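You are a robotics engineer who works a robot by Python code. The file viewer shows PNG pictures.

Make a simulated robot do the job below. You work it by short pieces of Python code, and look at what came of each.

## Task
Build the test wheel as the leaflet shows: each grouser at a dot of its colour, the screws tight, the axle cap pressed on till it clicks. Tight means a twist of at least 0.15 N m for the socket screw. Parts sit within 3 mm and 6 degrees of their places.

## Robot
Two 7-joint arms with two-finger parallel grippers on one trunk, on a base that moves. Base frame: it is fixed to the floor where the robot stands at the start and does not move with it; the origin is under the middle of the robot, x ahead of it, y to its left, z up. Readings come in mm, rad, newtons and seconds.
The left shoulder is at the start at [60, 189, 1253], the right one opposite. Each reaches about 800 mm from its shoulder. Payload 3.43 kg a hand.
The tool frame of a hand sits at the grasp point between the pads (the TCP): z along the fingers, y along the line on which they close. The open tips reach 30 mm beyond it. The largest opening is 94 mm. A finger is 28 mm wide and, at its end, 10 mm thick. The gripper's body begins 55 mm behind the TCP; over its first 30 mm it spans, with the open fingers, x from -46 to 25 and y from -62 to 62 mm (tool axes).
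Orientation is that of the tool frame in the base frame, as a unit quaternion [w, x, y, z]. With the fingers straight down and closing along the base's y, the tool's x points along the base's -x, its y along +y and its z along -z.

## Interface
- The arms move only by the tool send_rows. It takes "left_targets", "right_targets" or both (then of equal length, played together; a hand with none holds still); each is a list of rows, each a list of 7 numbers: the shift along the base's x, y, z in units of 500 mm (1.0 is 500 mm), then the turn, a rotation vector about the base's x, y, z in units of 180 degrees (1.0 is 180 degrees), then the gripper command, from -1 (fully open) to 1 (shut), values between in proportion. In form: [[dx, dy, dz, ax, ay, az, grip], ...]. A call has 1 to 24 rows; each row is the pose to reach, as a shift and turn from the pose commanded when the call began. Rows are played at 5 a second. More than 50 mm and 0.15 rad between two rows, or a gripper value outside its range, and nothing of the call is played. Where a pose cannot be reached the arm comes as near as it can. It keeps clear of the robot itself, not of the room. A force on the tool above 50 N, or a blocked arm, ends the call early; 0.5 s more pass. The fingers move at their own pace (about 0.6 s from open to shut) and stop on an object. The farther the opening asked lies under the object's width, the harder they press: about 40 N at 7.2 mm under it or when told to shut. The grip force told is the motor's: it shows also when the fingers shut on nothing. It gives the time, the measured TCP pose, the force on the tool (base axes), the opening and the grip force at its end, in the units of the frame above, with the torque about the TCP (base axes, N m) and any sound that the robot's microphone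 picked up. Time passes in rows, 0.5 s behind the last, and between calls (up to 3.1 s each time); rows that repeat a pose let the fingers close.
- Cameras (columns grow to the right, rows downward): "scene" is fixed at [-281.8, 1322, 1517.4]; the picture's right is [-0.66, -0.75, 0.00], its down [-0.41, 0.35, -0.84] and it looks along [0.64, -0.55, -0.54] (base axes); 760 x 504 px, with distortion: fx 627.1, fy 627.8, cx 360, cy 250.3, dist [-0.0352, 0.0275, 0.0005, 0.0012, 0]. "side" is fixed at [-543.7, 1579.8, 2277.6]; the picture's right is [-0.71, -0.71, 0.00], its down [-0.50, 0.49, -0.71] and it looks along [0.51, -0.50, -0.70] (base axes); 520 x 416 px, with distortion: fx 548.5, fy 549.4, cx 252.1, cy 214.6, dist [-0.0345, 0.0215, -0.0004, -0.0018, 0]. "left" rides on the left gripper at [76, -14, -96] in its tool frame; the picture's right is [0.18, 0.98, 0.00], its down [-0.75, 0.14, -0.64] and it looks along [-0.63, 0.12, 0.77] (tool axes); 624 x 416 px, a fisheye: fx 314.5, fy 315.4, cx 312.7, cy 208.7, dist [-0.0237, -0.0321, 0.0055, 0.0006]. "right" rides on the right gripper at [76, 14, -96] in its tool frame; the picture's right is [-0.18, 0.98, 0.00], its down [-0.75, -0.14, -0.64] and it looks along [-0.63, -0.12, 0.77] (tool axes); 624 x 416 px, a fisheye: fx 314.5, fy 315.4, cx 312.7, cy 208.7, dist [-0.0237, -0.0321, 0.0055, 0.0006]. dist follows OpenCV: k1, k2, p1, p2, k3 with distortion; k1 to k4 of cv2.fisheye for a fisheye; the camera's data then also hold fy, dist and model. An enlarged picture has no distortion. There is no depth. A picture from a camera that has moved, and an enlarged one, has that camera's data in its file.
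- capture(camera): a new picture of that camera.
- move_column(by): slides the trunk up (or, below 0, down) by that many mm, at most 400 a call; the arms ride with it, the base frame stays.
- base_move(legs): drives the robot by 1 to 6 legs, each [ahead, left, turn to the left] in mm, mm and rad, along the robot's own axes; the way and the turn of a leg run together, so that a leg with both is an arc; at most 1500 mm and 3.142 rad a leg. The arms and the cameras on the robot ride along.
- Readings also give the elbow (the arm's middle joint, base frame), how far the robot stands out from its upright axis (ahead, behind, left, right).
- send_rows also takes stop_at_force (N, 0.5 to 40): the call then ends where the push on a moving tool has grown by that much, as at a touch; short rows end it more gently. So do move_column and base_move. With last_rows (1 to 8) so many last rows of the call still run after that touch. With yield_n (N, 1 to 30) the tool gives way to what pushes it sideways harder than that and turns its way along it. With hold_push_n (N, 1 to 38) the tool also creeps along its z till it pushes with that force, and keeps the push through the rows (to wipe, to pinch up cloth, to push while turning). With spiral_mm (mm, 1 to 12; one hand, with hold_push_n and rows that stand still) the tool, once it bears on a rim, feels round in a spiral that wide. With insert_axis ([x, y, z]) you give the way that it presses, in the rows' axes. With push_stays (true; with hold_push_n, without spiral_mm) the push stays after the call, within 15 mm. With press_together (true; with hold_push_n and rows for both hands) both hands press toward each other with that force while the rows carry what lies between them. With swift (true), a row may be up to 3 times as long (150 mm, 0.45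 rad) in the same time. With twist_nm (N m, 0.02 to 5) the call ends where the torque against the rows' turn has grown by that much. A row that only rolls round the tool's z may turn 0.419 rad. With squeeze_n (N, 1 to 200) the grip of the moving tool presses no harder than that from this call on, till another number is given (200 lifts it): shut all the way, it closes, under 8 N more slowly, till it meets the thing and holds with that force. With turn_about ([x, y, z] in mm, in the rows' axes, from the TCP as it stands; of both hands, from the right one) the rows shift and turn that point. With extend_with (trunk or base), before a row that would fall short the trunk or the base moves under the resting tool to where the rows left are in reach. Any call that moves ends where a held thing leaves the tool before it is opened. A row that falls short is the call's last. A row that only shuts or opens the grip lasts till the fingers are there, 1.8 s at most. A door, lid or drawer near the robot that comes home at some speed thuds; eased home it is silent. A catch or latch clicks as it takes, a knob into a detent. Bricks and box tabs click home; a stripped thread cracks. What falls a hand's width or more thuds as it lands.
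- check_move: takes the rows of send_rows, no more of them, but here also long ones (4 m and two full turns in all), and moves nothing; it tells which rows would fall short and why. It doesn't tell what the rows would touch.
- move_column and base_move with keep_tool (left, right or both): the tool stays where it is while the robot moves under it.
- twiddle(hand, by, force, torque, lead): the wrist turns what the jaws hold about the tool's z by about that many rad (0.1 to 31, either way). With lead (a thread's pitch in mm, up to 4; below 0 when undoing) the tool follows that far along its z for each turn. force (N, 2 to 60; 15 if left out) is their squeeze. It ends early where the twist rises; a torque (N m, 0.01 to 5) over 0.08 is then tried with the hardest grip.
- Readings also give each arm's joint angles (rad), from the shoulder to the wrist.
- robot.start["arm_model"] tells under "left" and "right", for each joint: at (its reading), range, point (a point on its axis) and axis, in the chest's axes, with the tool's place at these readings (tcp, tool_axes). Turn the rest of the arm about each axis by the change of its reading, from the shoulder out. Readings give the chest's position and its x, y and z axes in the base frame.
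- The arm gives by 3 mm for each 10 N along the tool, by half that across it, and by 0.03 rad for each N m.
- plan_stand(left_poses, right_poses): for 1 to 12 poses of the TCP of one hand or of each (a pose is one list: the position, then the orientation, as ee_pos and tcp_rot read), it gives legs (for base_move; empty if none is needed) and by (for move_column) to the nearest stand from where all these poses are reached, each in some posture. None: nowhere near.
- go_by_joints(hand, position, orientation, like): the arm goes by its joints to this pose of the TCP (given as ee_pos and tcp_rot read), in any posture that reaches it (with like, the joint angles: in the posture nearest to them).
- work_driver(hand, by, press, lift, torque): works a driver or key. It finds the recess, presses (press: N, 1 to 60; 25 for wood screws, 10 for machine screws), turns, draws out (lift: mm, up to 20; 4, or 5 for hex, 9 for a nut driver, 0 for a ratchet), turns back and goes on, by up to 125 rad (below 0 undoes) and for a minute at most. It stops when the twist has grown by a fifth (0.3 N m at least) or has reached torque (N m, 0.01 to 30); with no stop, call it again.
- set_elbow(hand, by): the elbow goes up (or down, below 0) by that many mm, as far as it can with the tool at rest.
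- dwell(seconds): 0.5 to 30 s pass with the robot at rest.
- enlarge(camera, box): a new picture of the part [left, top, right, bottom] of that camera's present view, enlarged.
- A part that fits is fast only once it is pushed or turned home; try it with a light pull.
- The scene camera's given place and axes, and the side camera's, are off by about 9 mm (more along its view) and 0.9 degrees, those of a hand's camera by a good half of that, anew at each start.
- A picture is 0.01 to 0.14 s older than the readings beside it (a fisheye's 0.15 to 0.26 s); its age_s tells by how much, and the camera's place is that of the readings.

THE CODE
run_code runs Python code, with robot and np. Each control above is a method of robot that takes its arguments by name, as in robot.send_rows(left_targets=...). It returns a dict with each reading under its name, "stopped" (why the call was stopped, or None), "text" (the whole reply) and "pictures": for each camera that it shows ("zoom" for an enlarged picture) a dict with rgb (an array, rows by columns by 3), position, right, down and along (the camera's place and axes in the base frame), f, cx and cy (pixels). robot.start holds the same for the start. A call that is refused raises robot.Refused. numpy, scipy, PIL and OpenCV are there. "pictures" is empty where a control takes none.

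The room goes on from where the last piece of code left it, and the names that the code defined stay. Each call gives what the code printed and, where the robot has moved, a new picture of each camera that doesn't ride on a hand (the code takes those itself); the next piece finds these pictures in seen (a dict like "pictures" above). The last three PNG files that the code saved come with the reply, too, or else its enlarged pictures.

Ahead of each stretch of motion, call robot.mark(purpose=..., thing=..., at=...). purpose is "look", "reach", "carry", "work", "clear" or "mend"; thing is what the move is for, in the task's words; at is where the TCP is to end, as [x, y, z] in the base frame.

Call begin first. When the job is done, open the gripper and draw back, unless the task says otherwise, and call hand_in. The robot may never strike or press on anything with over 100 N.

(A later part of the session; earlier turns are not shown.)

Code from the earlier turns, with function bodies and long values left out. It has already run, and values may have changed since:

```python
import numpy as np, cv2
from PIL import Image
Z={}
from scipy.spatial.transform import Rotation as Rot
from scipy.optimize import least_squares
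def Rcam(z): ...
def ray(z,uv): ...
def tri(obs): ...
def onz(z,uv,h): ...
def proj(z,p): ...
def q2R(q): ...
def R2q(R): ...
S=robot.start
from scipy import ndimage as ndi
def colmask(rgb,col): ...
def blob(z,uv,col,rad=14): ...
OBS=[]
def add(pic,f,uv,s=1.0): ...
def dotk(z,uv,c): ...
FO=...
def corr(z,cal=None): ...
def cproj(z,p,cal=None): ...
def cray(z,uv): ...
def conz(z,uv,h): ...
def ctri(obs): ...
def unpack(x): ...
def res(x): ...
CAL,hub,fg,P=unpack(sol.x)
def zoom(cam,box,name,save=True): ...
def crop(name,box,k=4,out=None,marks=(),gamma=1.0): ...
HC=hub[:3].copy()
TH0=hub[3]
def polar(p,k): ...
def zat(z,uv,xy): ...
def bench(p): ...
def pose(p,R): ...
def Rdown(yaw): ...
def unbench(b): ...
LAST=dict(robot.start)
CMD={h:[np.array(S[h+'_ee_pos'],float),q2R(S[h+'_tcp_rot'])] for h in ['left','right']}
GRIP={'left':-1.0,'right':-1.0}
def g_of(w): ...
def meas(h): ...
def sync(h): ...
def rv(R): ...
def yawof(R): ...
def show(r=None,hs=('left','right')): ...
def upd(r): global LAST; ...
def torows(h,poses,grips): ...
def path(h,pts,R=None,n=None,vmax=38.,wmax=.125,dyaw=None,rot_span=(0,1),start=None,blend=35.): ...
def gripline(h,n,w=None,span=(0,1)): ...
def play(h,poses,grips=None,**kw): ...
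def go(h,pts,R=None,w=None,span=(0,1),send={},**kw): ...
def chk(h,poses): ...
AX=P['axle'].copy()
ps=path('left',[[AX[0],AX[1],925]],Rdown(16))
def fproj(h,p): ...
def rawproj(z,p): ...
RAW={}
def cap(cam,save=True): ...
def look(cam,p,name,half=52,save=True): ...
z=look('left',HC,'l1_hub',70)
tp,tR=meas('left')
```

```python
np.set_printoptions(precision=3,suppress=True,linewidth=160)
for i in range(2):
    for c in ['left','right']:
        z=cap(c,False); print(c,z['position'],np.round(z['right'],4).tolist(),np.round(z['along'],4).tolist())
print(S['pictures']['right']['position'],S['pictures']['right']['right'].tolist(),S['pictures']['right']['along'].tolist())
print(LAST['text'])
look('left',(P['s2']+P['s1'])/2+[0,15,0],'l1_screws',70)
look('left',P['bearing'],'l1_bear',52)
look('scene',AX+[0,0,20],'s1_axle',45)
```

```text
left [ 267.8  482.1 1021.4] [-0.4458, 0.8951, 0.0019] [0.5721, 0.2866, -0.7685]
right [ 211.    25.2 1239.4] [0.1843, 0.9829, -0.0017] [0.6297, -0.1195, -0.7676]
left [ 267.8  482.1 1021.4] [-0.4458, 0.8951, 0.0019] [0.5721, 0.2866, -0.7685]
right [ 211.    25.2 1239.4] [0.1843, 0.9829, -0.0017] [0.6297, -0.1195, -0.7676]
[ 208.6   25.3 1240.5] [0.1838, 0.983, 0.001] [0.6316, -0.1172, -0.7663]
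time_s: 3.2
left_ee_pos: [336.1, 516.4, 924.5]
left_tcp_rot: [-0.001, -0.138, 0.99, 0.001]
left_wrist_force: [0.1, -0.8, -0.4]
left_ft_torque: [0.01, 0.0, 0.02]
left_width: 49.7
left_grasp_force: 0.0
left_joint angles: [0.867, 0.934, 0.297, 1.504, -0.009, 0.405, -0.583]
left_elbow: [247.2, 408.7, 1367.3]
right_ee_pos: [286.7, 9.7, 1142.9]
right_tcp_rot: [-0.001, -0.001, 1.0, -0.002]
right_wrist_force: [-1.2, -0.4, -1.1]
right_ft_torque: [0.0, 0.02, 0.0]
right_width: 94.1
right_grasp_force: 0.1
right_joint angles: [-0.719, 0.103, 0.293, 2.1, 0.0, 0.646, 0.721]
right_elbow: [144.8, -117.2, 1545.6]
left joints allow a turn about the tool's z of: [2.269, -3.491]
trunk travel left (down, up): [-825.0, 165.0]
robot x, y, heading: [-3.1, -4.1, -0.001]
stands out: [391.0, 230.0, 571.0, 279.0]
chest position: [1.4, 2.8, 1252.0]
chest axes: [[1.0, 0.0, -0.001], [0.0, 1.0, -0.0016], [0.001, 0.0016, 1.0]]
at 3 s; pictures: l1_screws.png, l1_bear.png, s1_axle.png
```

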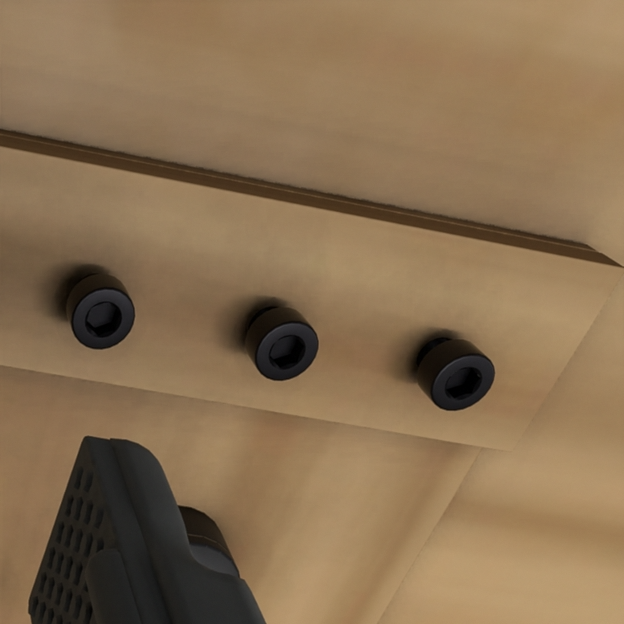

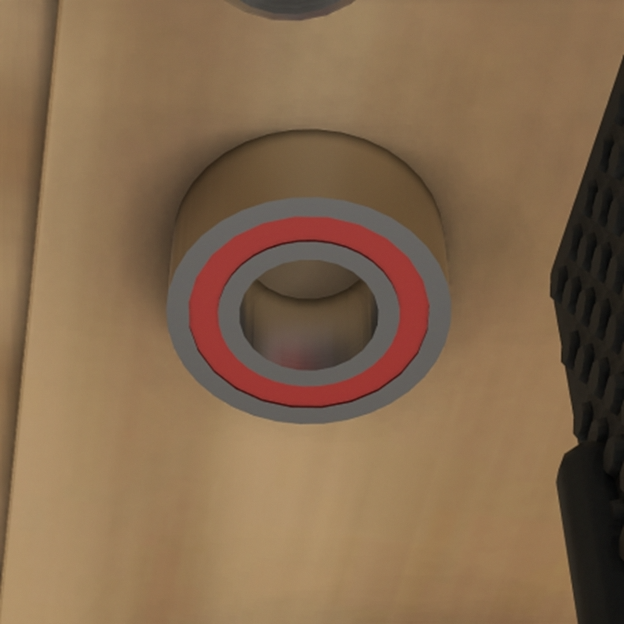

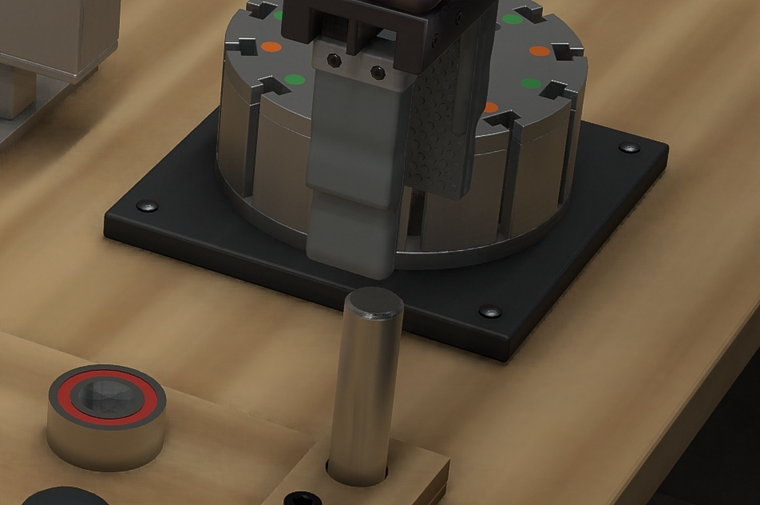

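```python
# --- general model: every hand picture belongs to a station (one rest of that hand) ---
def nomR(h):
    s=1 if h=='left' else -1
    pos=np.array([76.,-14*s,-96.]); a=-pos/np.linalg.norm(pos)
    return None
ST={}   # station name -> dict(hand, tcp reading, camera reading, est pose)
def new_station(name,h,z,tcp):
    ST[name]=dict(h=h,p=np.array(tcp[0]),R=tcp[1],cp=np.array(z['position'],float),cR=Rcam(z),d=np.zeros(6))
new_station('L0','left',Z['l_f1'],(np.array(S['left_ee_pos']),q2R(S['left_tcp_rot'])))
new_station('R0','right',Z['r_f1'],(np.array(S['right_ee_pos']),q2R(S['right_tcp_rot'])))
new_station('L1','left',Z['l1_axle'],meas('left'))
for k,z in Z.items():
    if z['cam'] in('left','right'): z['st']={'l_':'L0','r_':'R0','l1':'L1'}[k[:2]]
# nominal mounts (tool frame)
rel=[(ST[s]['R'].T@(ST[s]['cp']-ST[s]['p']),ST[s]['R'].T@ST[s]['cR']) for s in ST]
for a,b in rel: print(a); print(b)
def mk(s):
    az=np.arctan2(14.2,76.0); el=np.radians(40.0)
    al=np.array([-np.sin(el)*np.cos(az),s*np.sin(el)*np.sin(az),np.cos(el)]); ri=np.array([s*np.sin(az),np.cos(az),0]); return np.array([ri,np.cross(al,ri),al]).T
NOM={'left':(np.array([76.1,-14.2,-96.4]),mk(1)),'right':(np.array([76.1,14.2,-96.4]),mk(-1))}
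print(NOM['left'][1])
```

```text
[ 76.9 -13.6 -96.6]
[[ 0.184 -0.753 -0.632]
 [ 0.983  0.142  0.117]
 [ 0.001 -0.643  0.766]]
[ 76.471  14.559 -98.459]
[[-0.186 -0.753 -0.631]
 [ 0.983 -0.146 -0.115]
 [-0.005 -0.642  0.767]]
[ 75.242 -14.095 -96.804]
[[ 0.184 -0.755 -0.63 ]
 [ 0.983  0.142  0.117]
 [ 0.001 -0.641  0.768]]
[[ 0.184 -0.753 -0.632]
 [ 0.983  0.141  0.118]
 [ 0.    -0.643  0.766]]
at 3 s; pictures: none, as the robot has not moved
```

```python
def expR(w): return Rot.from_rotvec(np.array(w)/1000).as_matrix()
def stpose(s,d=None):
    st=ST[s]; d=st['d'] if d is None else d
    return st['p']+d[:3],expR(d[3:])@st['R']
def mount(h,cal=None):
    d=(cal or CAL)[h]; p,R=NOM[h]
    return p+R@d[:3],R@expR(d[3:])
def corr(z,cal=None,D=None):
    if z['cam'] in('left','right'):
        mp,mR=mount(z['cam'],cal)
        if 'st' in z:
            p,R=stpose(z['st'],None if D is None else D.get(z['st']))
        else:
            R=Rcam(z)@NOM[z['cam']][1].T; p=np.array(z['position'],float)-R@NOM[z['cam']][0]
        return p+R@mp,R@mR
    d=(cal or CAL)[z['cam']]
    if '_R' not in z: z['_R']=Rcam(z)
    R=z['_R']; return np.array(z['position'],float)+R@d[:3],R@expR(d[3:])
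def pp(z,oR,p):
    q=(np.array(p,float)-oR[0])@oR[1]
    return np.stack([z['cx']+z['f']*q[...,0]/q[...,2],z['cy']+z['f']*q[...,1]/q[...,2]],-1)
def cproj(z,p):
    if isinstance(z,str): z=Z[z]
    return pp(z,corr(z),p)
def rect(name,c,h=None,half=20.,ppm=15.,ang=0.,u=None,v=None):
    """orthographic view of the plane z=h; picture up = +x (turned by ang), picture left = +y"""
    z=Z[name]; n=int(2*half*ppm); g=(np.arange(n)-(n-1)/2)/ppm
    a=np.radians(ang); X=np.array([np.cos(a),np.sin(a),0]); Y=np.array([-np.sin(a),np.cos(a),0])
    U=-Y if u is None else np.array(u); V=-X if v is None else np.array(v)
    c=np.array([c[0],c[1],c[2] if h is None else h],float)
    W=c+g[None,:,None]*U+g[:,None,None]*V
    uv=cproj(z,W).astype(np.float32)
    return cv2.remap(z['rgb'],uv[...,0],uv[...,1],cv2.INTER_CUBIC),W,uv
def hubpts(hub):
    Q={}
    for k in range(12):
        a=np.radians(hub[3]+30*k); Q['dot%d'%k]=hub[:3]+hub[4]*np.array([np.cos(a),np.sin(a),0])
    for k in range(3):
        a=np.radians(hub[3]+30+120*k); Q['hole%d'%k]=hub[:3]+hub[5]*np.array([np.cos(a),np.sin(a),0])
    return Q
def finddots(name,search=9.,verbose=False,ks=range(12)):
    z=Z[name]; Q=hubpts(hub); out={}; H,Wd=z['rgb'].shape[:2]
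    for k in ks:
        c=Q['dot%d'%k]; o,R=corr(z)
        if np.dot(c-o,R[:,2])<20: continue
        uv=cproj(z,c)
        if not(5<uv[0]<Wd-5 and 5<uv[1]<H-5): continue
        im,W,UV=rect(name,c,half=search+4.5,ppm=8)
        m=colmask(im,'o' if k%2==0 else 'g'); m=ndi.gaussian_filter(m,1)
        n=m.shape[0]; yy,xx=np.mgrid[:n,:n]
        ms=ndi.uniform_filter(m,30); ms[np.hypot(yy-n/2,xx-n/2)>search*8]=-9
        i,j=np.unravel_index(ms.argmax(),ms.shape); rr=np.hypot(yy-i,xx-j)/8
        a=im.astype(float); ci=a[rr<2].mean(0); co=np.median(a[(rr>4.8)&(rr<5.5)],0)
        if ms[i,j]<(0.3 if k%2==0 else 0.12): continue
        dv=ci-co; t=((a-co)@dv)/(dv@dv); off=np.linalg.norm(a-co-t[...,None]*dv,axis=-1)/np.linalg.norm(dv)
        lab,_=ndi.label((t>.5)&(m>0.35*ms[i,j]+0.65*np.median(m[(rr>4.8)&(rr<5.5)]))); l=lab[i,j]
        if l==0: continue
        M=lab==l; area=M.sum()/64; r=np.sqrt(area/np.pi)
        y,x=yy[M].mean(),xx[M].mean(); ev=np.linalg.eigvalsh(np.cov(np.array([yy[M],xx[M]])))
        ok=3.55<r<4.5 and ev[1]/ev[0]<1.18 and UV[M].min()>1 and UV[M][:,0].max()<Wd-2 and UV[M][:,1].max()<H-2
        if verbose: print(k,'r %.2f ecc %.2f'%(r,ev[1]/ev[0]),W[M].mean(0)-c,ok)
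        if ok: out[k]=cproj(z,W[M].mean(0))
    return out
print(finddots('l1_hub',verbose=True))
for n in ['s_hub','r_hub','l_hub','d_hub']: print(n,len(finddots(n,4,verbose=(n=='l_hub'))))
```

```text
0 r 3.92 ecc 1.06 [-1.132  0.244 -0.   ] True
1 r 3.80 ecc 1.03 [-1.14   0.125 -0.   ] True
2 r 3.87 ecc 1.04 [-1.015  0.038 -0.   ] True
3 r 3.81 ecc 1.02 [-0.88  -0.019 -0.   ] True
4 r 3.92 ecc 1.04 [-0.72   0.006 -0.   ] True
5 r 3.87 ecc 1.00 [-0.693  0.047 -0.   ] True
6 r 3.91 ecc 1.02 [-0.598  0.147 -0.   ] True
7 r 3.88 ecc 1.01 [-0.633  0.246 -0.   ] True
8 r 3.93 ecc 1.02 [-0.707  0.318 -0.   ] True
9 r 3.87 ecc 1.01 [-0.846  0.368 -0.   ] True
10 r 3.93 ecc 1.04 [-0.978  0.395 -0.   ] True
11 r 3.84 ecc 1.02 [-1.078  0.329 -0.   ] True
{0: array([417.994, 411.362]), 1: array([482.339, 427.937]), 2: array([533.427, 424.315]), 3: array([562.523, 400.582]), 4: array([561.258, 358.765]), 5: array([522.926, 304.782]), 6: array([449.85 , 252.889]), 7: array([361.633, 222.836]), 8: array([292.675, 229.702]), 9: array([269.891, 269.843]), 10: array([294.87 , 324.737]), 11: array([350.612, 375.528])}
s_hub 12
r_hub 7
1 r 3.87 ecc 1.01 [ 0.374 -0.139 -0.   ] True
2 r 3.91 ecc 1.01 [ 0.442 -0.194 -0.   ] True
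3 r 3.87 ecc 1.03 [ 0.527 -0.233 -0.   ] True
4 r 3.89 ecc 1.01 [ 0.615 -0.237 -0.   ] True
5 r 3.91 ecc 1.05 [ 0.666 -0.308 -0.   ] True
l_hub 5
d_hub 12
at 3 s; pictures: none, as the robot has not moved
```

```python
def adddots(name,search=9.,s=0.5,**kw):
    global OBS
    d=finddots(name,search,**kw)
    for k,uv in d.items():
        OBS=[o for o in OBS if not(o[0]==name and o[1]=='dot%d'%k)]; add(name,'dot%d'%k,uv,s)
    return len(d)
for n in ['l1_hub','s_hub','r_hub','l_hub','d_hub']: print(n,adddots(n,5))
for pic,f,uv,s in [('l1_axle','axle',(307,344),2.5),('l1_bear','bearing',(309,313),2),('l1_screws','s1',(103,318),1.5),('l1_screws','s2',(287,350),1.5),('l1_screws','s3',(462,382),1.5),
   ('l1_screws','c1',(623,267),2),('l1_screws','c3',(514,451),3),('l1_hub','b3',(264,93),3),('l1_hub','hole2',(308,286),1.5),('l1_hub','hole1',(504,313),1.5),('l1_hub','hole0',(473,412),1.5),('l1_hub','rk',(0,376),6)]: add(pic,f,uv,s)
# finger corners: (picture, station, opening, (sx,sy), uv, sigma)
FO2=[(pic,{'left':'L0','right':'R0'}[h],94.,sg,uv,5. if pic[0]!='s' else 3.) for pic,h,sg,uv in FO]
FO2+=[('l1_axle','L1',49.8,(1,-1),(75,299),4.),('l1_axle','L1',49.8,(1,1),(553,383),4.),('l1_axle','L1',49.8,(-1,1),(486,590),5.),('l1_screws','L1',49.8,(1,1),(83,436),4.),('l1_bear','L1',49.8,(-1,1),(551,286),6.)]
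LEVEL=[('s1','s2'),('s2','s3'),('c1','c2'),('c1','c3'),('t1','t2'),('b1','b2'),('b1','b3'),('dh0','dh1'),('dh0','dh2')]
EXTRA=[]
CAMS=['scene','side','left','right']
from scipy.sparse import lil_matrix
def solve(verbose=True,stations=None):
    global CAL,hub,fg,HC,TH0
    sts=stations or list(ST); nm=sorted({o[1] for o in OBS if not o[1].startswith(('dot','hole'))})
    use=[o for o in OBS if Z[o[0]].get('st',sts[0]) in sts]
    for n in nm:
        if n not in P: P[n]=ctri([(o[0],o[2]) for o in OBS if o[1]==n])[0]
    bypic={}
    for o in use: bypic.setdefault(o[0],[]).append(o)
    def un(x):
        cal={c:x[6*i:6*i+6] for i,c in enumerate(CAMS)}; hb=x[24:30]; f=x[30:33]
        D={s:x[33+6*i:39+6*i] for i,s in enumerate(sts)}; k=33+6*len(sts)
        Q={n:x[k+3*i:k+3*i+3] for i,n in enumerate(nm)}; Q.update(hubpts(hb)); return cal,hb,f,D,Q
    def res(x,detail=False):
        cal,hb,f,D,Q=un(x); r=[]; det=[]; cache={}
        def cp(pic):
            key=Z[pic].get('st',Z[pic]['cam'])
            if key not in cache: cache[key]=corr(Z[pic],cal,D)
            return cache[key]
        for pic,l in bypic.items():
            e=(pp(Z[pic],cp(pic),np.array([Q[o[1]] for o in l]))-np.array([o[2] for o in l])); sg=np.array([o[3] for o in l])
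            r.append((e/sg[:,None]).ravel())
            if detail: det+=[(pic,o[1],ee) for o,ee in zip(l,e) if np.linalg.norm(ee)>2.2*o[3]]
        for pic,s,w,(sx,sy),uv,sg in FO2:
            if s not in sts: continue
            p,R=stpose(s,D[s]); e=pp(Z[pic],cp(pic),p+R@np.array([sx*f[0],sy*(w/2+f[1]),f[2]]))-uv; r.append(e/sg)
            if detail and np.linalg.norm(e)>1.2*sg: det.append((pic,'finger',e))
        r.append((f-[14,.7,30])/[1,.7,.4])
        for c,k in [('scene',1),('side',1),('left',.6),('right',.6)]: r+= [cal[c][:3]/(7*k),cal[c][3:]/(10*k)]
        for s in sts:
            st=ST[s]; p,R=stpose(s,D[s]); r+=[D[s][:3]/.8,D[s][3:]/2.]
            if st['cp'] is not None:
                r+=[(p+R@NOM[st['h']][0]-st['cp'])/.8,rv(R@NOM[st['h']][1]@st['cR'].T)*1000/2.]
        r.append(np.array([(Q[a][2]-Q[b][2])/.15 for a,b in LEVEL]))
        for fn in EXTRA: r.append(np.atleast_1d(fn(cal,hb,D,Q)))
        return det if detail else np.concatenate(r)
    x0=np.concatenate([CAL[c] for c in CAMS]+[hub,fg]+[ST[s]['d'] for s in sts]+[P[n] for n in nm])
    sol=least_squares(res,x0,loss='soft_l1',f_scale=2.,x_scale='jac',max_nfev=15)
    CAL,hub,fg,D,Q=un(sol.x); P.update(Q); HC=hub[:3].copy(); TH0=hub[3]
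    for s in sts: ST[s]['d']=D[s]
    if verbose:
        sdv=np.sqrt(np.diag(np.linalg.inv(sol.jac.T@sol.jac)))
        for i,c in enumerate(CAMS): print(c,CAL[c],'+-',sdv[6*i:6*i+6].round(1))
        print('hub',hub,'+-',sdv[24:30].round(2),'fg',fg,'cost %.1f of %d'%(2*sol.cost,len(sol.fun)-len(x0)))
        for s in sts[-4:]: print(s,stpose(s)[0],ST[s]['d'])
        for d in res(sol.x,True): print('  outlier',d)
fg=np.array([14,.7,30.]); solve()
for n in ['axle','bearing','s1','s2','s3','c1','t1']: print(n,P[n])
tp,tR=stpose('L1'); print('axle in tool',tR.T@(P['axle']-tp))
im,W,uv=rect('l1_axle',P['axle'],half=16,ppm=20); cv2.circle(im,(320,320),170,(0,255,255),1); Image.fromarray(im).save('a.png')
```

```text
l1_hub 12
s_hub 12
r_hub 12
l_hub 5
d_hub 12
scene [ -3.088   9.893  -0.279  -2.633 -13.729   1.662] +- [2.1 1.6 2.2 1.2 1.7 1.3]
side [ 1.607 -2.766 -0.847  7.464  4.212 -0.175] +- [4.  3.5 3.6 1.7 2.  1.6]
left [ 2.526  1.8    5.828 -5.146 -0.521  1.061] +- [0.3 0.4 1.1 1.6 1.6 1.6]
right [-4.071 -8.401  1.599 -1.01  -6.603 -3.315] +- [0.4 0.5 1.1 2.  2.1 1.9]
hub [464.078 350.925 848.859 -13.361  51.997  40.998] +- [0.86 0.53 1.13 0.1  0.09 0.17] fg [13.816  0.857 29.918] cost 58.9 of 274
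L0 [ 172.955  528.761 1134.575] [-0.645  0.161 -0.125 -0.732  0.285 -0.264]
R0 [ 284.996   10.645 1142.864] [-0.104  0.145  0.764  2.108  0.177 -1.378]
L1 [336.601 516.712 925.073] [ 0.501  0.312  0.573 -0.372  0.581  0.167]
  outlier ('s_lhand', 'finger', array([-3.666, -1.323]))
axle [337.356 518.334 863.63 ]
bearing [417.324 560.512 802.826]
s1 [324.099 562.315 808.629]
s2 [312.703 600.658 808.627]
s3 [301.652 638.986 808.619]
c1 [269.569 660.167 795.05 ]
t1 [603.694 759.302 784.723]
axle in tool [-1.315  1.227 61.443]
at 3 s; pictures: a.png
```

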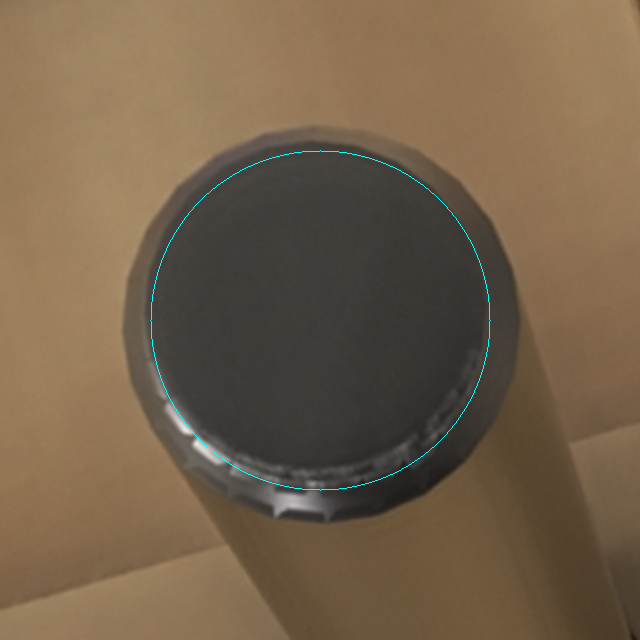

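```python
def rebase(h,s):
    p,R=stpose(s); CMD[h]=[p.copy(),R.copy()]
def grip(h,w=None,g=None,n=1,**kw):
    g=g_of(w) if g is None else g
    return play(h,[tuple(CMD[h])]*n,[g]*n,**kw)
rebase('left','L1'); AX=P['axle'].copy()
go('left',[[AX[0],AX[1],871.6]],Rdown(16),w=36,vmax=20)
show(hs=['left'])
grip('left',g=1.0)
show(hs=['left'])
z=look('left',AX-[0,0,25],'l2_axle',70)
z=look('scene',AX+[0,0,-20],'s2_axle',45)
```

```text
t 4.5 stopped: None
left pos [336.4 517.4 874. ] cmd [337.356 518.334 871.6  ] yaw 16.32 roterr(deg) [-0.211 -0.145  0.325] F [0.1, -0.3, -0.6] T [0.01, -0.03, -0.01] w 35.6 gf 0.0
  >> left joints allow a turn about the tool's z of: [2.269, -3.491]
t 5.0 stopped: None
left pos [336.8 517.9 873.5] cmd [337.356 518.334 871.6  ] yaw 16.33 roterr(deg) [-0.113 -0.016  0.325] F [0.9, 0.4, 0.6] T [0.05, 0.0, 0.0] w 19.2 gf 40.0
  >> left joints allow a turn about the tool's z of: [2.269, -3.491]
at 5 s; pictures: scene, side, l2_axle.png, s2_axle.png
```

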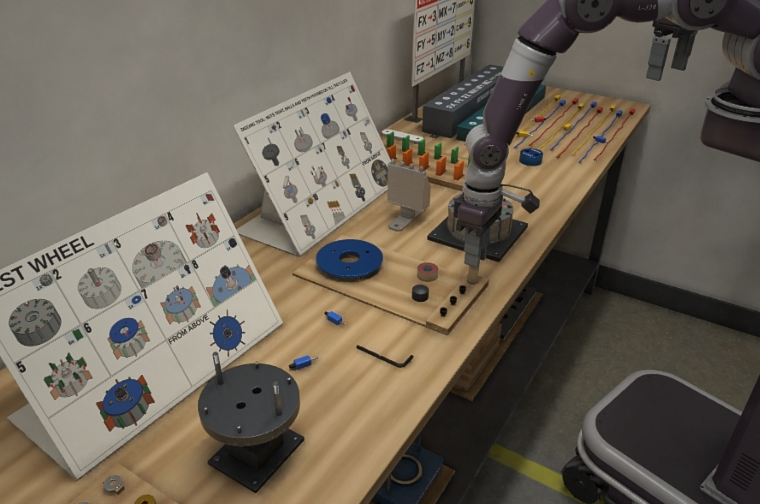

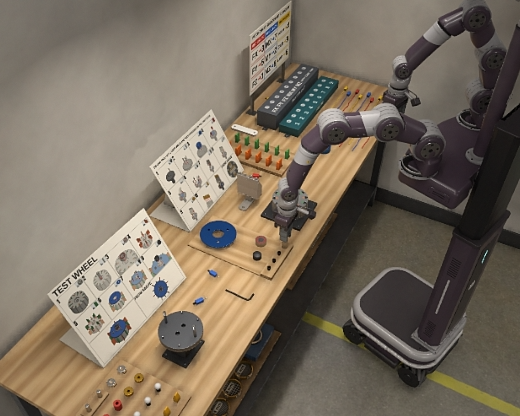

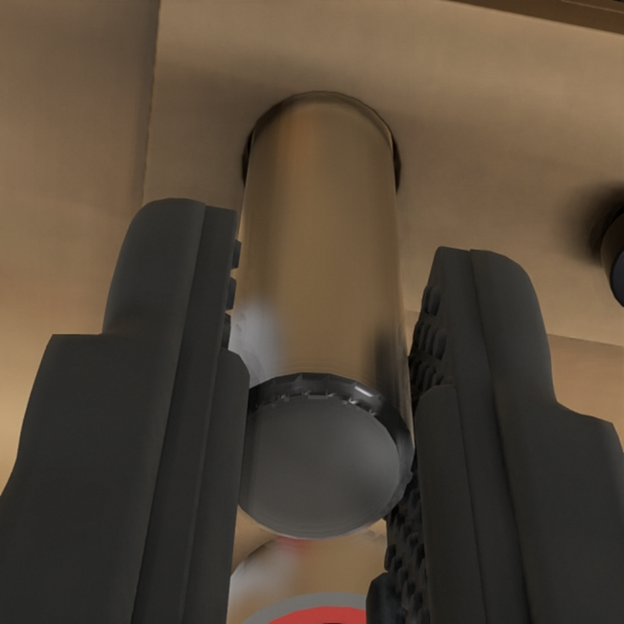

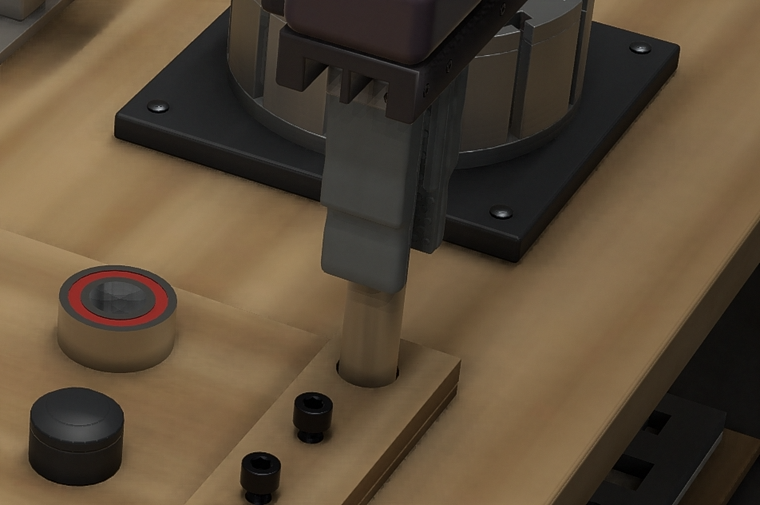

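```python
robot.mark(purpose='carry',thing='axle',at=[float(HC[0]),float(HC[1]),888.])
p0=CMD['left'][0]
go('left',[[p0[0],p0[1],965],[HC[0],HC[1],965],[HC[0],HC[1],944]],Rdown(16),blend=40)
show(hs=['left'])
def station(name,h,pics):
    new_station(name,h,Z[pics[0]],meas(h))
    for p in pics: Z[p]['st']=name
cap('left')
z=look('left',HC,'l3_hub',110)
z=look('left',HC,'l3_c',52)
z=look('scene',HC+[0,0,20],'s3_hub',42)
station('L3','left',['l3_hub','l3_c'])
print(adddots('l3_hub',6,verbose=True))
```

```text
t 7.6 stopped: None
left pos [464.6 352.9 946.4] cmd [464.078 350.925 944.   ] yaw 16.33 roterr(deg) [-0.227 -0.032  0.325] F [0.5, -0.4, -2.3] T [0.01, 0.0, 0.0] w 18.9 gf 39.9
  >> left joints allow a turn about the tool's z of: [2.793, -2.967]
3 r 3.22 ecc 2.10 [ 0.974 -0.452  0.   ] False
4 r 3.88 ecc 1.01 [ 1.724 -1.106  0.   ] True
5 r 3.89 ecc 1.00 [ 1.808 -1.056  0.   ] True
6 r 3.88 ecc 1.01 [ 1.864 -0.968  0.   ] True
7 r 3.89 ecc 1.00 [ 1.876 -0.864  0.   ] True
8 r 3.89 ecc 1.00 [ 1.845 -0.771  0.   ] True
9 r 3.89 ecc 1.00 [ 1.795 -0.739  0.   ] True
10 r 3.88 ecc 1.00 [ 1.742 -0.732  0.   ] True
11 r 3.91 ecc 1.01 [ 1.677 -0.787  0.   ] True
8
at 8 s; pictures: scene, side, l3_hub.png, l3_c.png, s3_hub.png
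```

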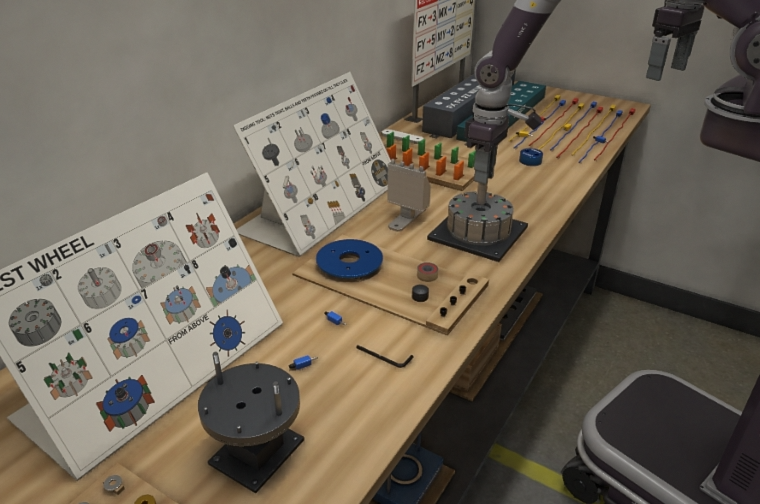

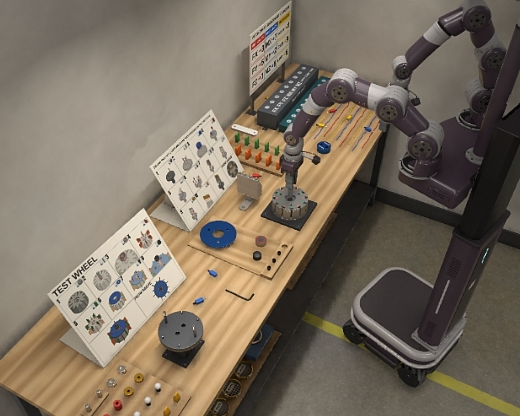

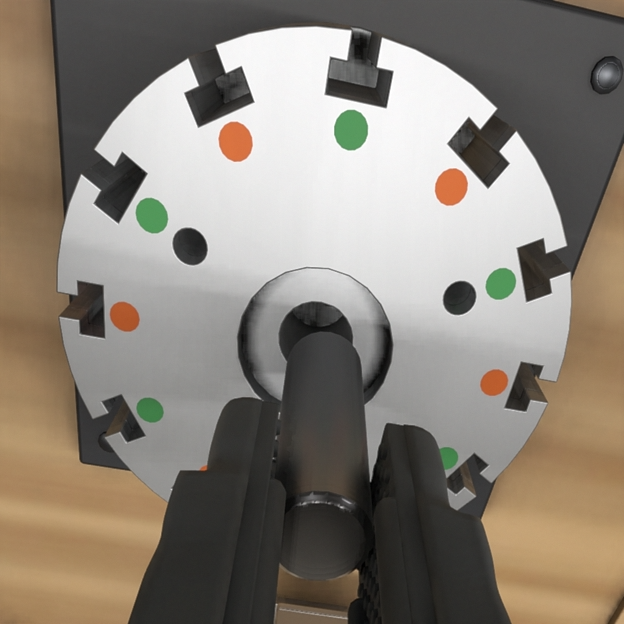

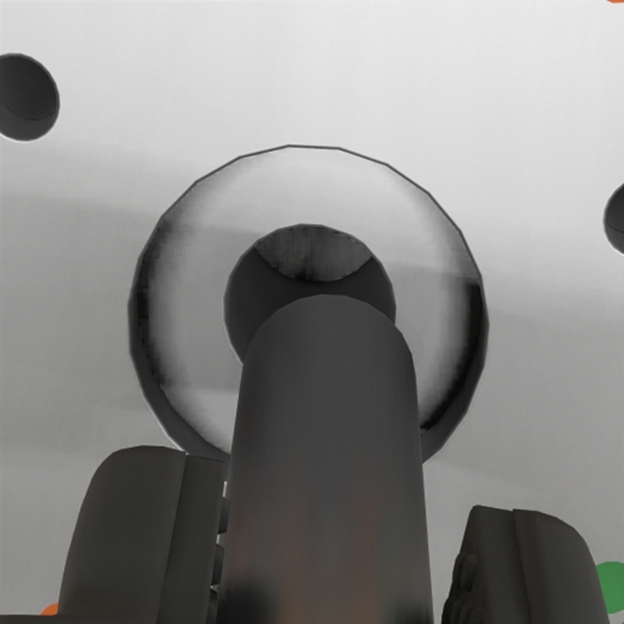

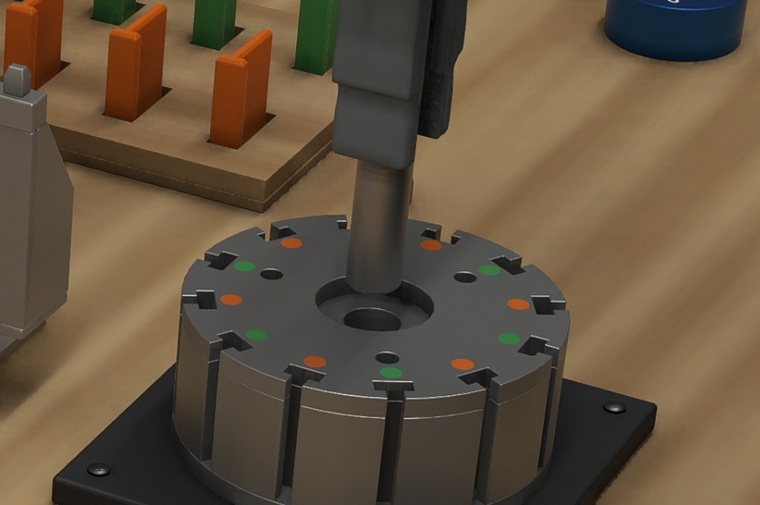

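```python
adddots('s3_hub',3)
solve()
def edge(name,uv,nrm,rng=8,along=3,sign=0):
    im=Z[name]['rgb'].astype(np.float32); nrm=np.array(nrm,float)/np.linalg.norm(nrm); t=np.array([-nrm[1],nrm[0]])
    s=np.arange(-rng,rng+.01,.25); a=np.arange(-along,along+1)
    G=(np.array(uv)+s[None,:,None]*nrm+a[:,None,None]*t).astype(np.float32)
    pr=cv2.remap(im,G[...,0],G[...,1],cv2.INTER_LINEAR,borderMode=cv2.BORDER_REPLICATE).mean(0)
    d=ndi.gaussian_filter1d(pr,3,axis=0,order=1,mode='nearest')*4
    g=np.linalg.norm(d,axis=1) if sign==0 else sign*d.sum(1)/1.73
    i=g[2:-2].argmax()+2; den=g[i-1]-2*g[i]+g[i+1]
    f=0.5*(g[i-1]-g[i+1])/den if den<0 else 0
    return np.array(uv)+(s[i]+.25*np.clip(f,-1,1))*nrm,g[i]
def cyl_edges(name,c,R,zs,rng=8,axis=(0,0,1),sides=(-1,1)):
    out=[]; o,_=corr(Z[name]); axis=np.array(axis,float)
    for zz in zs:
        p=np.array(c,float)+axis*(zz-c[2])/axis[2]; v=p-o; v-=axis*(v@axis); D=np.linalg.norm(v); v/=D; n=np.cross(axis,v)
        for sg in sides:
            q=p+R*(sg*n*np.sqrt(1-(R/D)**2)-v*R/D); uv=cproj(name,q); t=cproj(name,q+axis)-uv
            e,g=edge(name,uv,[-t[1],t[0]],rng); out.append((name,e,sg,g))
    return out
def fit_cyl(E,c,R,tilt_sd=.01):
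    rays=[(cray(Z[n],uv),sg) for n,uv,sg,g in E]
    def f(x):
        ax=np.array([x[2],x[3],1.]); ax/=np.linalg.norm(ax); p=np.array([x[0],x[1],c[2]]); r=[]
        for (o,d),sg in rays:
            n=np.cross(ax,d); n/=np.linalg.norm(n); r.append((-(p-o)@n-sg*x[4])/.1)
        return np.array(r+[x[2]/tilt_sd,x[3]/tilt_sd,(x[4]-R)/.3])
    s=least_squares(f,[c[0],c[1],0,0,R],loss='soft_l1'); return s.x,s.fun[:len(E)]*.1
tp,tR=stpose('L3'); print(tp,np.degrees(rv(tR@Rdown(16).T)))
c=np.array([tp[0],tp[1],857.])
E=cyl_edges('l3_c',c,10,[866,872,878,884,890],14)+cyl_edges('s3_hub',c,10,[861,865,869,873,877],5)
x,r=fit_cyl(E,c,10); print(x,r,[round(e[3],1) for e in E])
print('axle bottom minus hub',x[:2]-HC[:2])
crop('l3_c',(180,200,480,500),2,marks=[e[1] for e in E if e[0]=='l3_c'])
crop('s3_hub',(290,150,460,350),4,marks=[e[1] for e in E if e[0]=='s3_hub'],gamma=.7)
```

```text
scene [ -3.396  10.113  -1.183  -2.791 -14.098   1.579] +- [2.  1.4 2.1 1.  1.5 1.1]
side [ 1.752 -2.502 -2.735  7.472  3.807 -0.157] +- [3.9 3.5 3.5 1.6 1.9 1.6]
left [ 2.457  1.852  5.813 -4.858  0.043  1.517] +- [0.3 0.4 1.  1.5 1.5 1.5]
right [-4.155 -8.456  1.939 -1.32  -6.48  -3.221] +- [0.4 0.5 1.1 2.  2.1 1.9]
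hub [464.932 350.773 847.968 -13.341  52.072  41.055] +- [0.74 0.44 1.06 0.09 0.08 0.17] fg [13.807  0.831 29.92 ] cost 76.5 of 318
L0 [ 173.194  528.782 1134.449] [-0.406  0.182 -0.251 -1.024  0.062 -0.272]
R0 [ 285.143   10.225 1142.783] [ 0.043 -0.275  0.683  1.805  0.106 -1.475]
L1 [337.077 516.733 924.63 ] [ 0.977  0.333  0.13  -0.312  0.401  0.434]
L3 [463.67  353.423 946.288] [-0.93   0.523 -0.112  0.415  1.772  0.065]
  outlier ('s_lhand', 'finger', array([-3.294, -1.852]))
[463.67  353.423 946.288] [-0.203  0.07   0.329]
[464.545 353.623  -0.005  -0.003   9.938] [-0.114  0.075 -0.098  0.073 -0.096  0.108 -0.058  0.423 -0.358  0.064  0.174 -0.148  0.176 -0.096  0.082 -0.046  0.108 -0.056  0.311 -0.079] [np.float32(45.0), np.float32(45.6), np.float32(68.4), np.float32(12.1), np.float32(63.1), np.float32(9.6), np.float32(21.8), np.float32(15.8), np.float32(9.1), np.float32(51.9), np.float32(3.8), np.float32(14.7), np.float32(5.1), np.float32(12.5), np.float32(6.5), np.float32(10.1), np.float32(6.9), np.float32(8.2), np.float32(7.6), np.float32(9.8)]
axle bottom minus hub [-0.388  2.85 ]
at 8 s; pictures: l3_c_c.png, s3_hub_c.png
```

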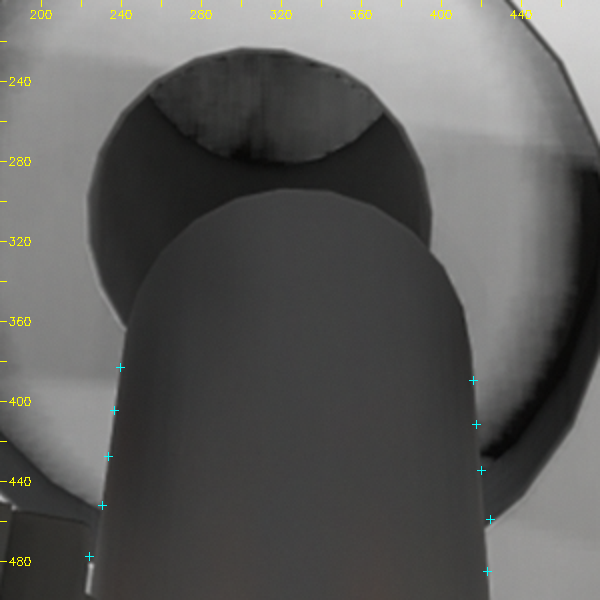

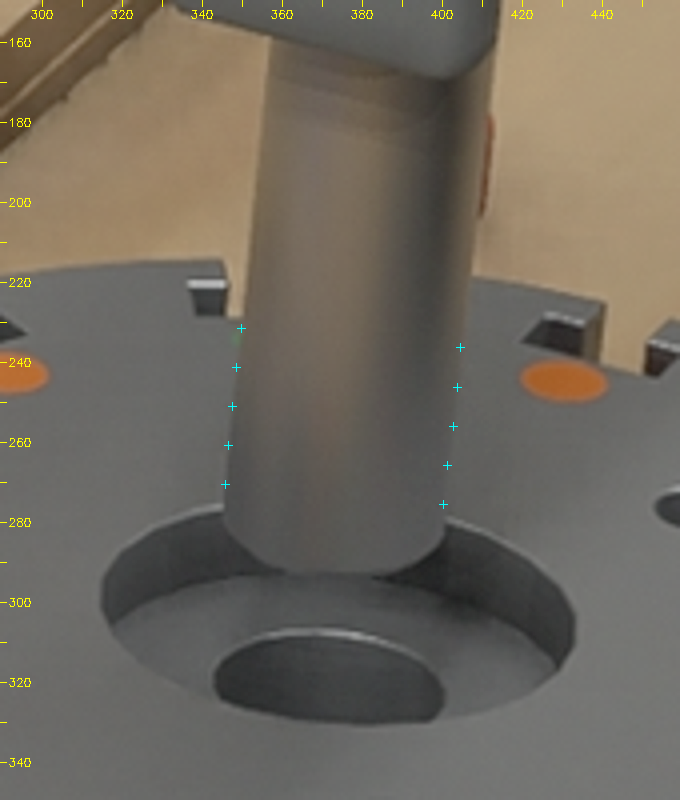

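```python
p0,R0=CMD['left']; d=HC[:2]-x[:2]
R1=Rot.from_rotvec([0.002,0.002,0]).as_matrix()@R0
tgt=p0+[d[0],d[1],0]+np.array([0.002*89,-0.002*89,0])
ps=[(tgt+[0,0,-dz],R1) for dz in [4,8,12,15,18,22,27,32,37,42,47,52,56,59,62,64]]
r=play('left',ps,stop_at_force=8)
show(hs=['left'])
z=look('left',HC,'l4_hub',110)
z=look('scene',HC+[0,0,20],'s4_hub',42)
```

```text
t 9.6 stopped: stopped in row 7 (left hand): the force on the tool changed by as much as was asked; the commanded pose now lies on the row's line, as far along as the tool got
left pos [462.5 349.5 926.8] cmd [462.5 349.5 926.8] yaw 16.32 roterr(deg) [0. 0. 0.] F [0.4, 4.6, -3.2] T [0.33, 0.02, -0.01] w 18.9 gf 40.1
  >> left joints allow a turn about the tool's z of: [2.793, -2.967]
  >> stopped in row 7 (left hand): the force on the tool changed by as much as was asked; the commanded pose now lies on the row's line, as far along as the tool got
at 10 s; pictures: scene, side, l4_hub.png, s4_hub.png
```

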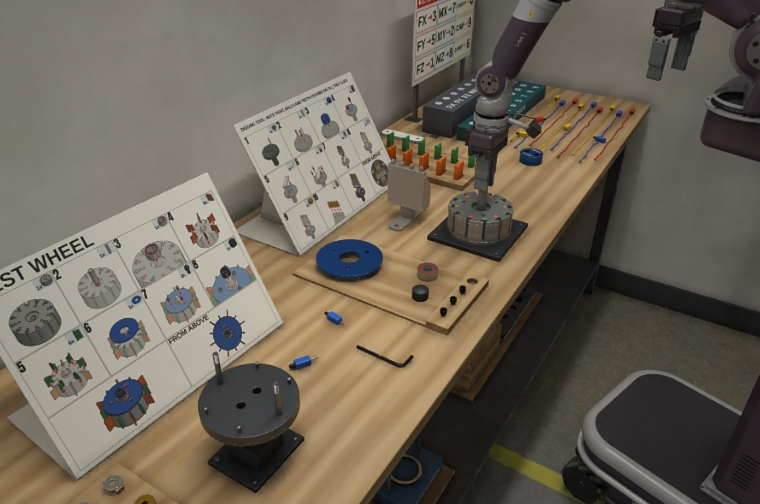

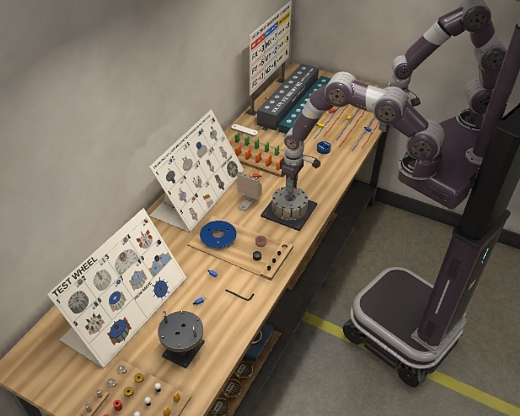

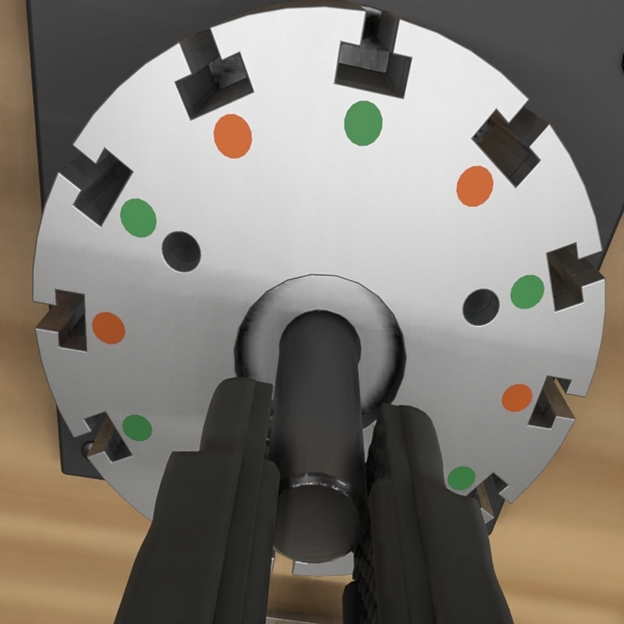

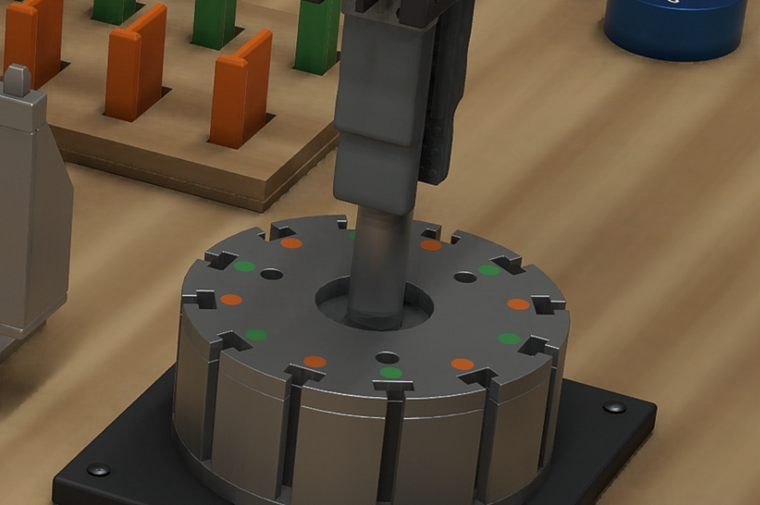

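```python
station('L4','left',['l4_hub']); print(adddots('l4_hub',6))
solve()
tp,tR=stpose('L4'); print(tp,np.degrees(rv(tR@Rdown(16).T)),'commanded was',tgt)
c=np.array([tp[0]+.8,tp[1],840.])
E=cyl_edges('l4_hub',c,10,[847,852,857,862],6)+cyl_edges('s4_hub',c,10,[846,851,856,861,866],5)
x,r=fit_cyl(E,c,10); print(x,r)
print('axle bottom minus hub',x[:2]-HC[:2])
crop('l4_hub',(220,260,420,460),4,marks=[e[1] for e in E if e[0]=='l4_hub'],gamma=.7)
```

```text
9
scene [ -3.246   9.845  -0.032  -2.627 -13.649   1.734] +- [1.9 1.4 2.  1.  1.5 1.1]
side [ 1.616 -2.792 -0.832  7.488  4.185  0.066] +- [3.9 3.4 3.4 1.6 1.9 1.5]
left [ 2.55   1.821  5.934 -4.917 -0.707  1.443] +- [0.3 0.4 1.  1.4 1.4 1.4]
right [-4.091 -8.419  1.708 -1.082 -6.654 -3.164] +- [0.4 0.5 1.1 2.  2.1 1.9]
hub [464.275 350.737 848.663 -13.368  52.015  41.007] +- [0.7  0.38 1.04 0.09 0.08 0.17] fg [13.805  0.829 29.915] cost 88.9 of 342
R0 [ 284.988   10.488 1142.848] [-0.112 -0.012  0.748  1.997  0.178 -1.439]
L1 [336.729 516.592 925.056] [ 0.629  0.192  0.556 -0.376  0.512  0.269]
L3 [463.048 353.437 946.831] [-1.552  0.537  0.431  0.477  2.125 -0.005]
L4 [463.909 349.556 925.42 ] [ 1.409  0.056 -1.38  -1.3   -1.213  1.02 ]
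  outlier ('s_lhand', 'finger', array([-3.539, -1.446]))
[463.909 349.556 925.42 ] [0.363 0.108 0.384] commanded was [464.644 347.897 944.   ]
[464.214 350.284   0.005  -0.009   9.916] [-0.056  0.652 -0.035  0.041 -0.029 -0.013 -0.02  -0.001  0.137 -0.008 -0.025  0.02  -0.083 -0.075  0.233 -0.034  0.082 -0.034]
axle bottom minus hub [-0.061 -0.452]
at 10 s; pictures: l4_hub_c.png
```

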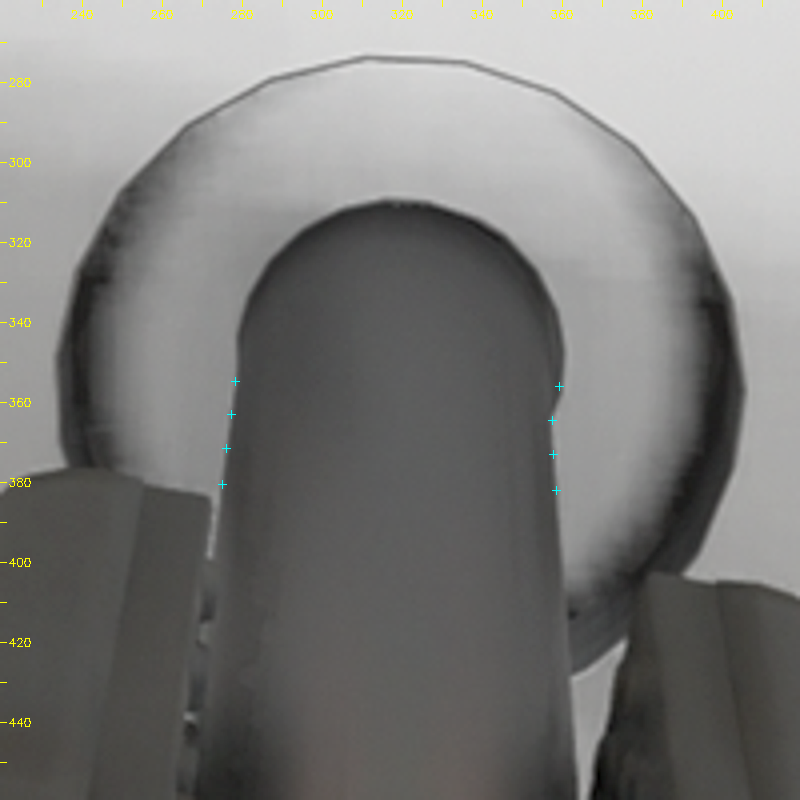

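```python
rebase('left','L4'); p0,R0=CMD['left']
ps=[(p0+[0,1.6,-dz],R0) for dz in [3,8,13,18,23,28,32,35,37,39,41,42]]
r=play('left',ps,stop_at_force=10)
show(hs=['left'])
z=look('scene',HC+[0,0,20],'s5_hub',42)
```

```text
t 12.3 stopped: None
left pos [465.2 351.3 889. ] cmd [463.909 351.156 883.42 ] yaw 16.33 roterr(deg) [-0.363 -0.109 -0.059] F [-1.4, 3.0, 5.5] T [0.11, 0.09, -0.02] w 18.9 gf 40.1
  >> left joints allow a turn about the tool's z of: [2.793, -2.967]
at 12 s; pictures: scene, side, s5_hub.png
```

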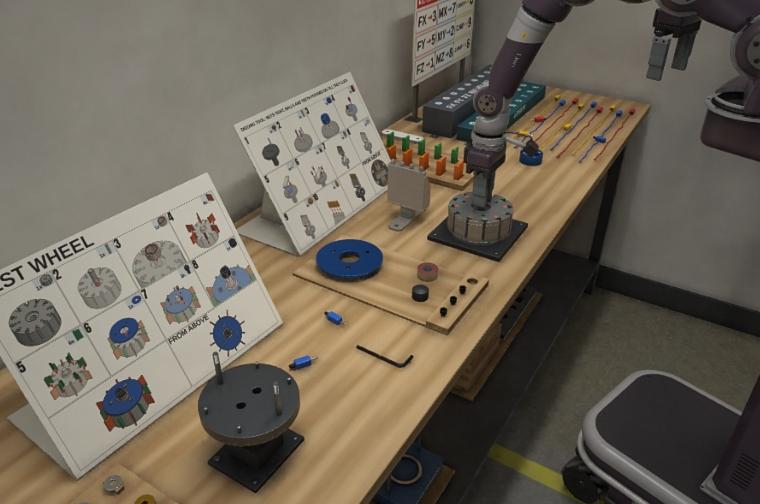

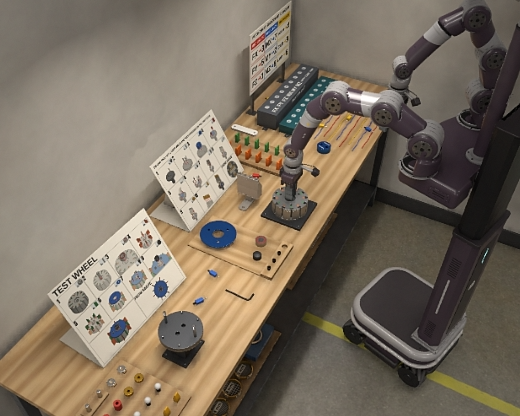

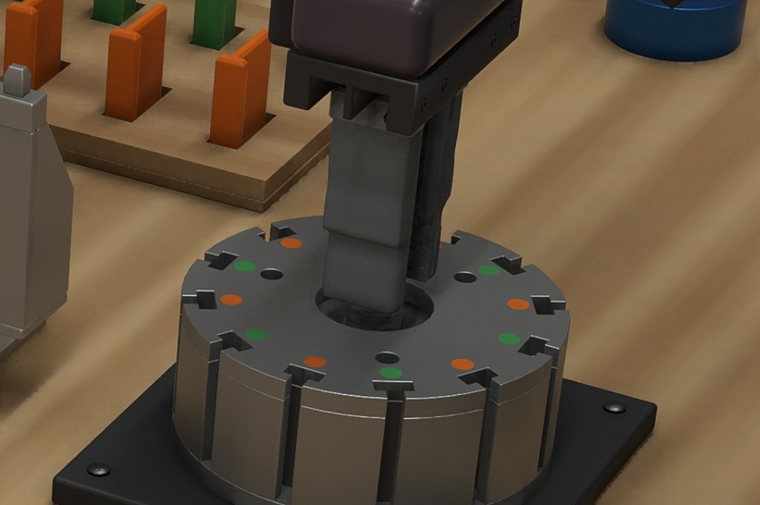

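```python
robot.mark(purpose='clear',thing='axle',at=[float(HC[0]),float(HC[1]),925.])
p0,R0=CMD['left']
play('left',[(p0+[0,0,2],R0)],[g_of(34)])
BE=P['bearing'].copy()
robot.mark(purpose='reach',thing='bearing',at=[float(BE[0]),float(BE[1]),825.])
go('left',[[p0[0],p0[1],940],[BE[0]+6,BE[1]-25,925],[BE[0],BE[1],856]],Rdown(16),w=62,span=(0.1,.7),blend=40)
show(hs=['left'])
cap('left')
z=look('left',BE,'l5_bear',70)
z=look('scene',HC+[0,0,20],'s6_hub',42)
```

```text
t 15.8 stopped: None
left pos [416.8 558.7 857.3] cmd [417.551 560.398 856.   ] yaw 15.74 roterr(deg) [-0.454 -0.064 -0.258] F [-0.4, -0.5, -0.8] T [0.02, 0.0, 0.01] w 62.2 gf 0.0
  >> left joints allow a turn about the tool's z of: [2.443, -3.491]
at 16 s; pictures: scene, side, left.png, l5_bear.png, s6_hub.png
```

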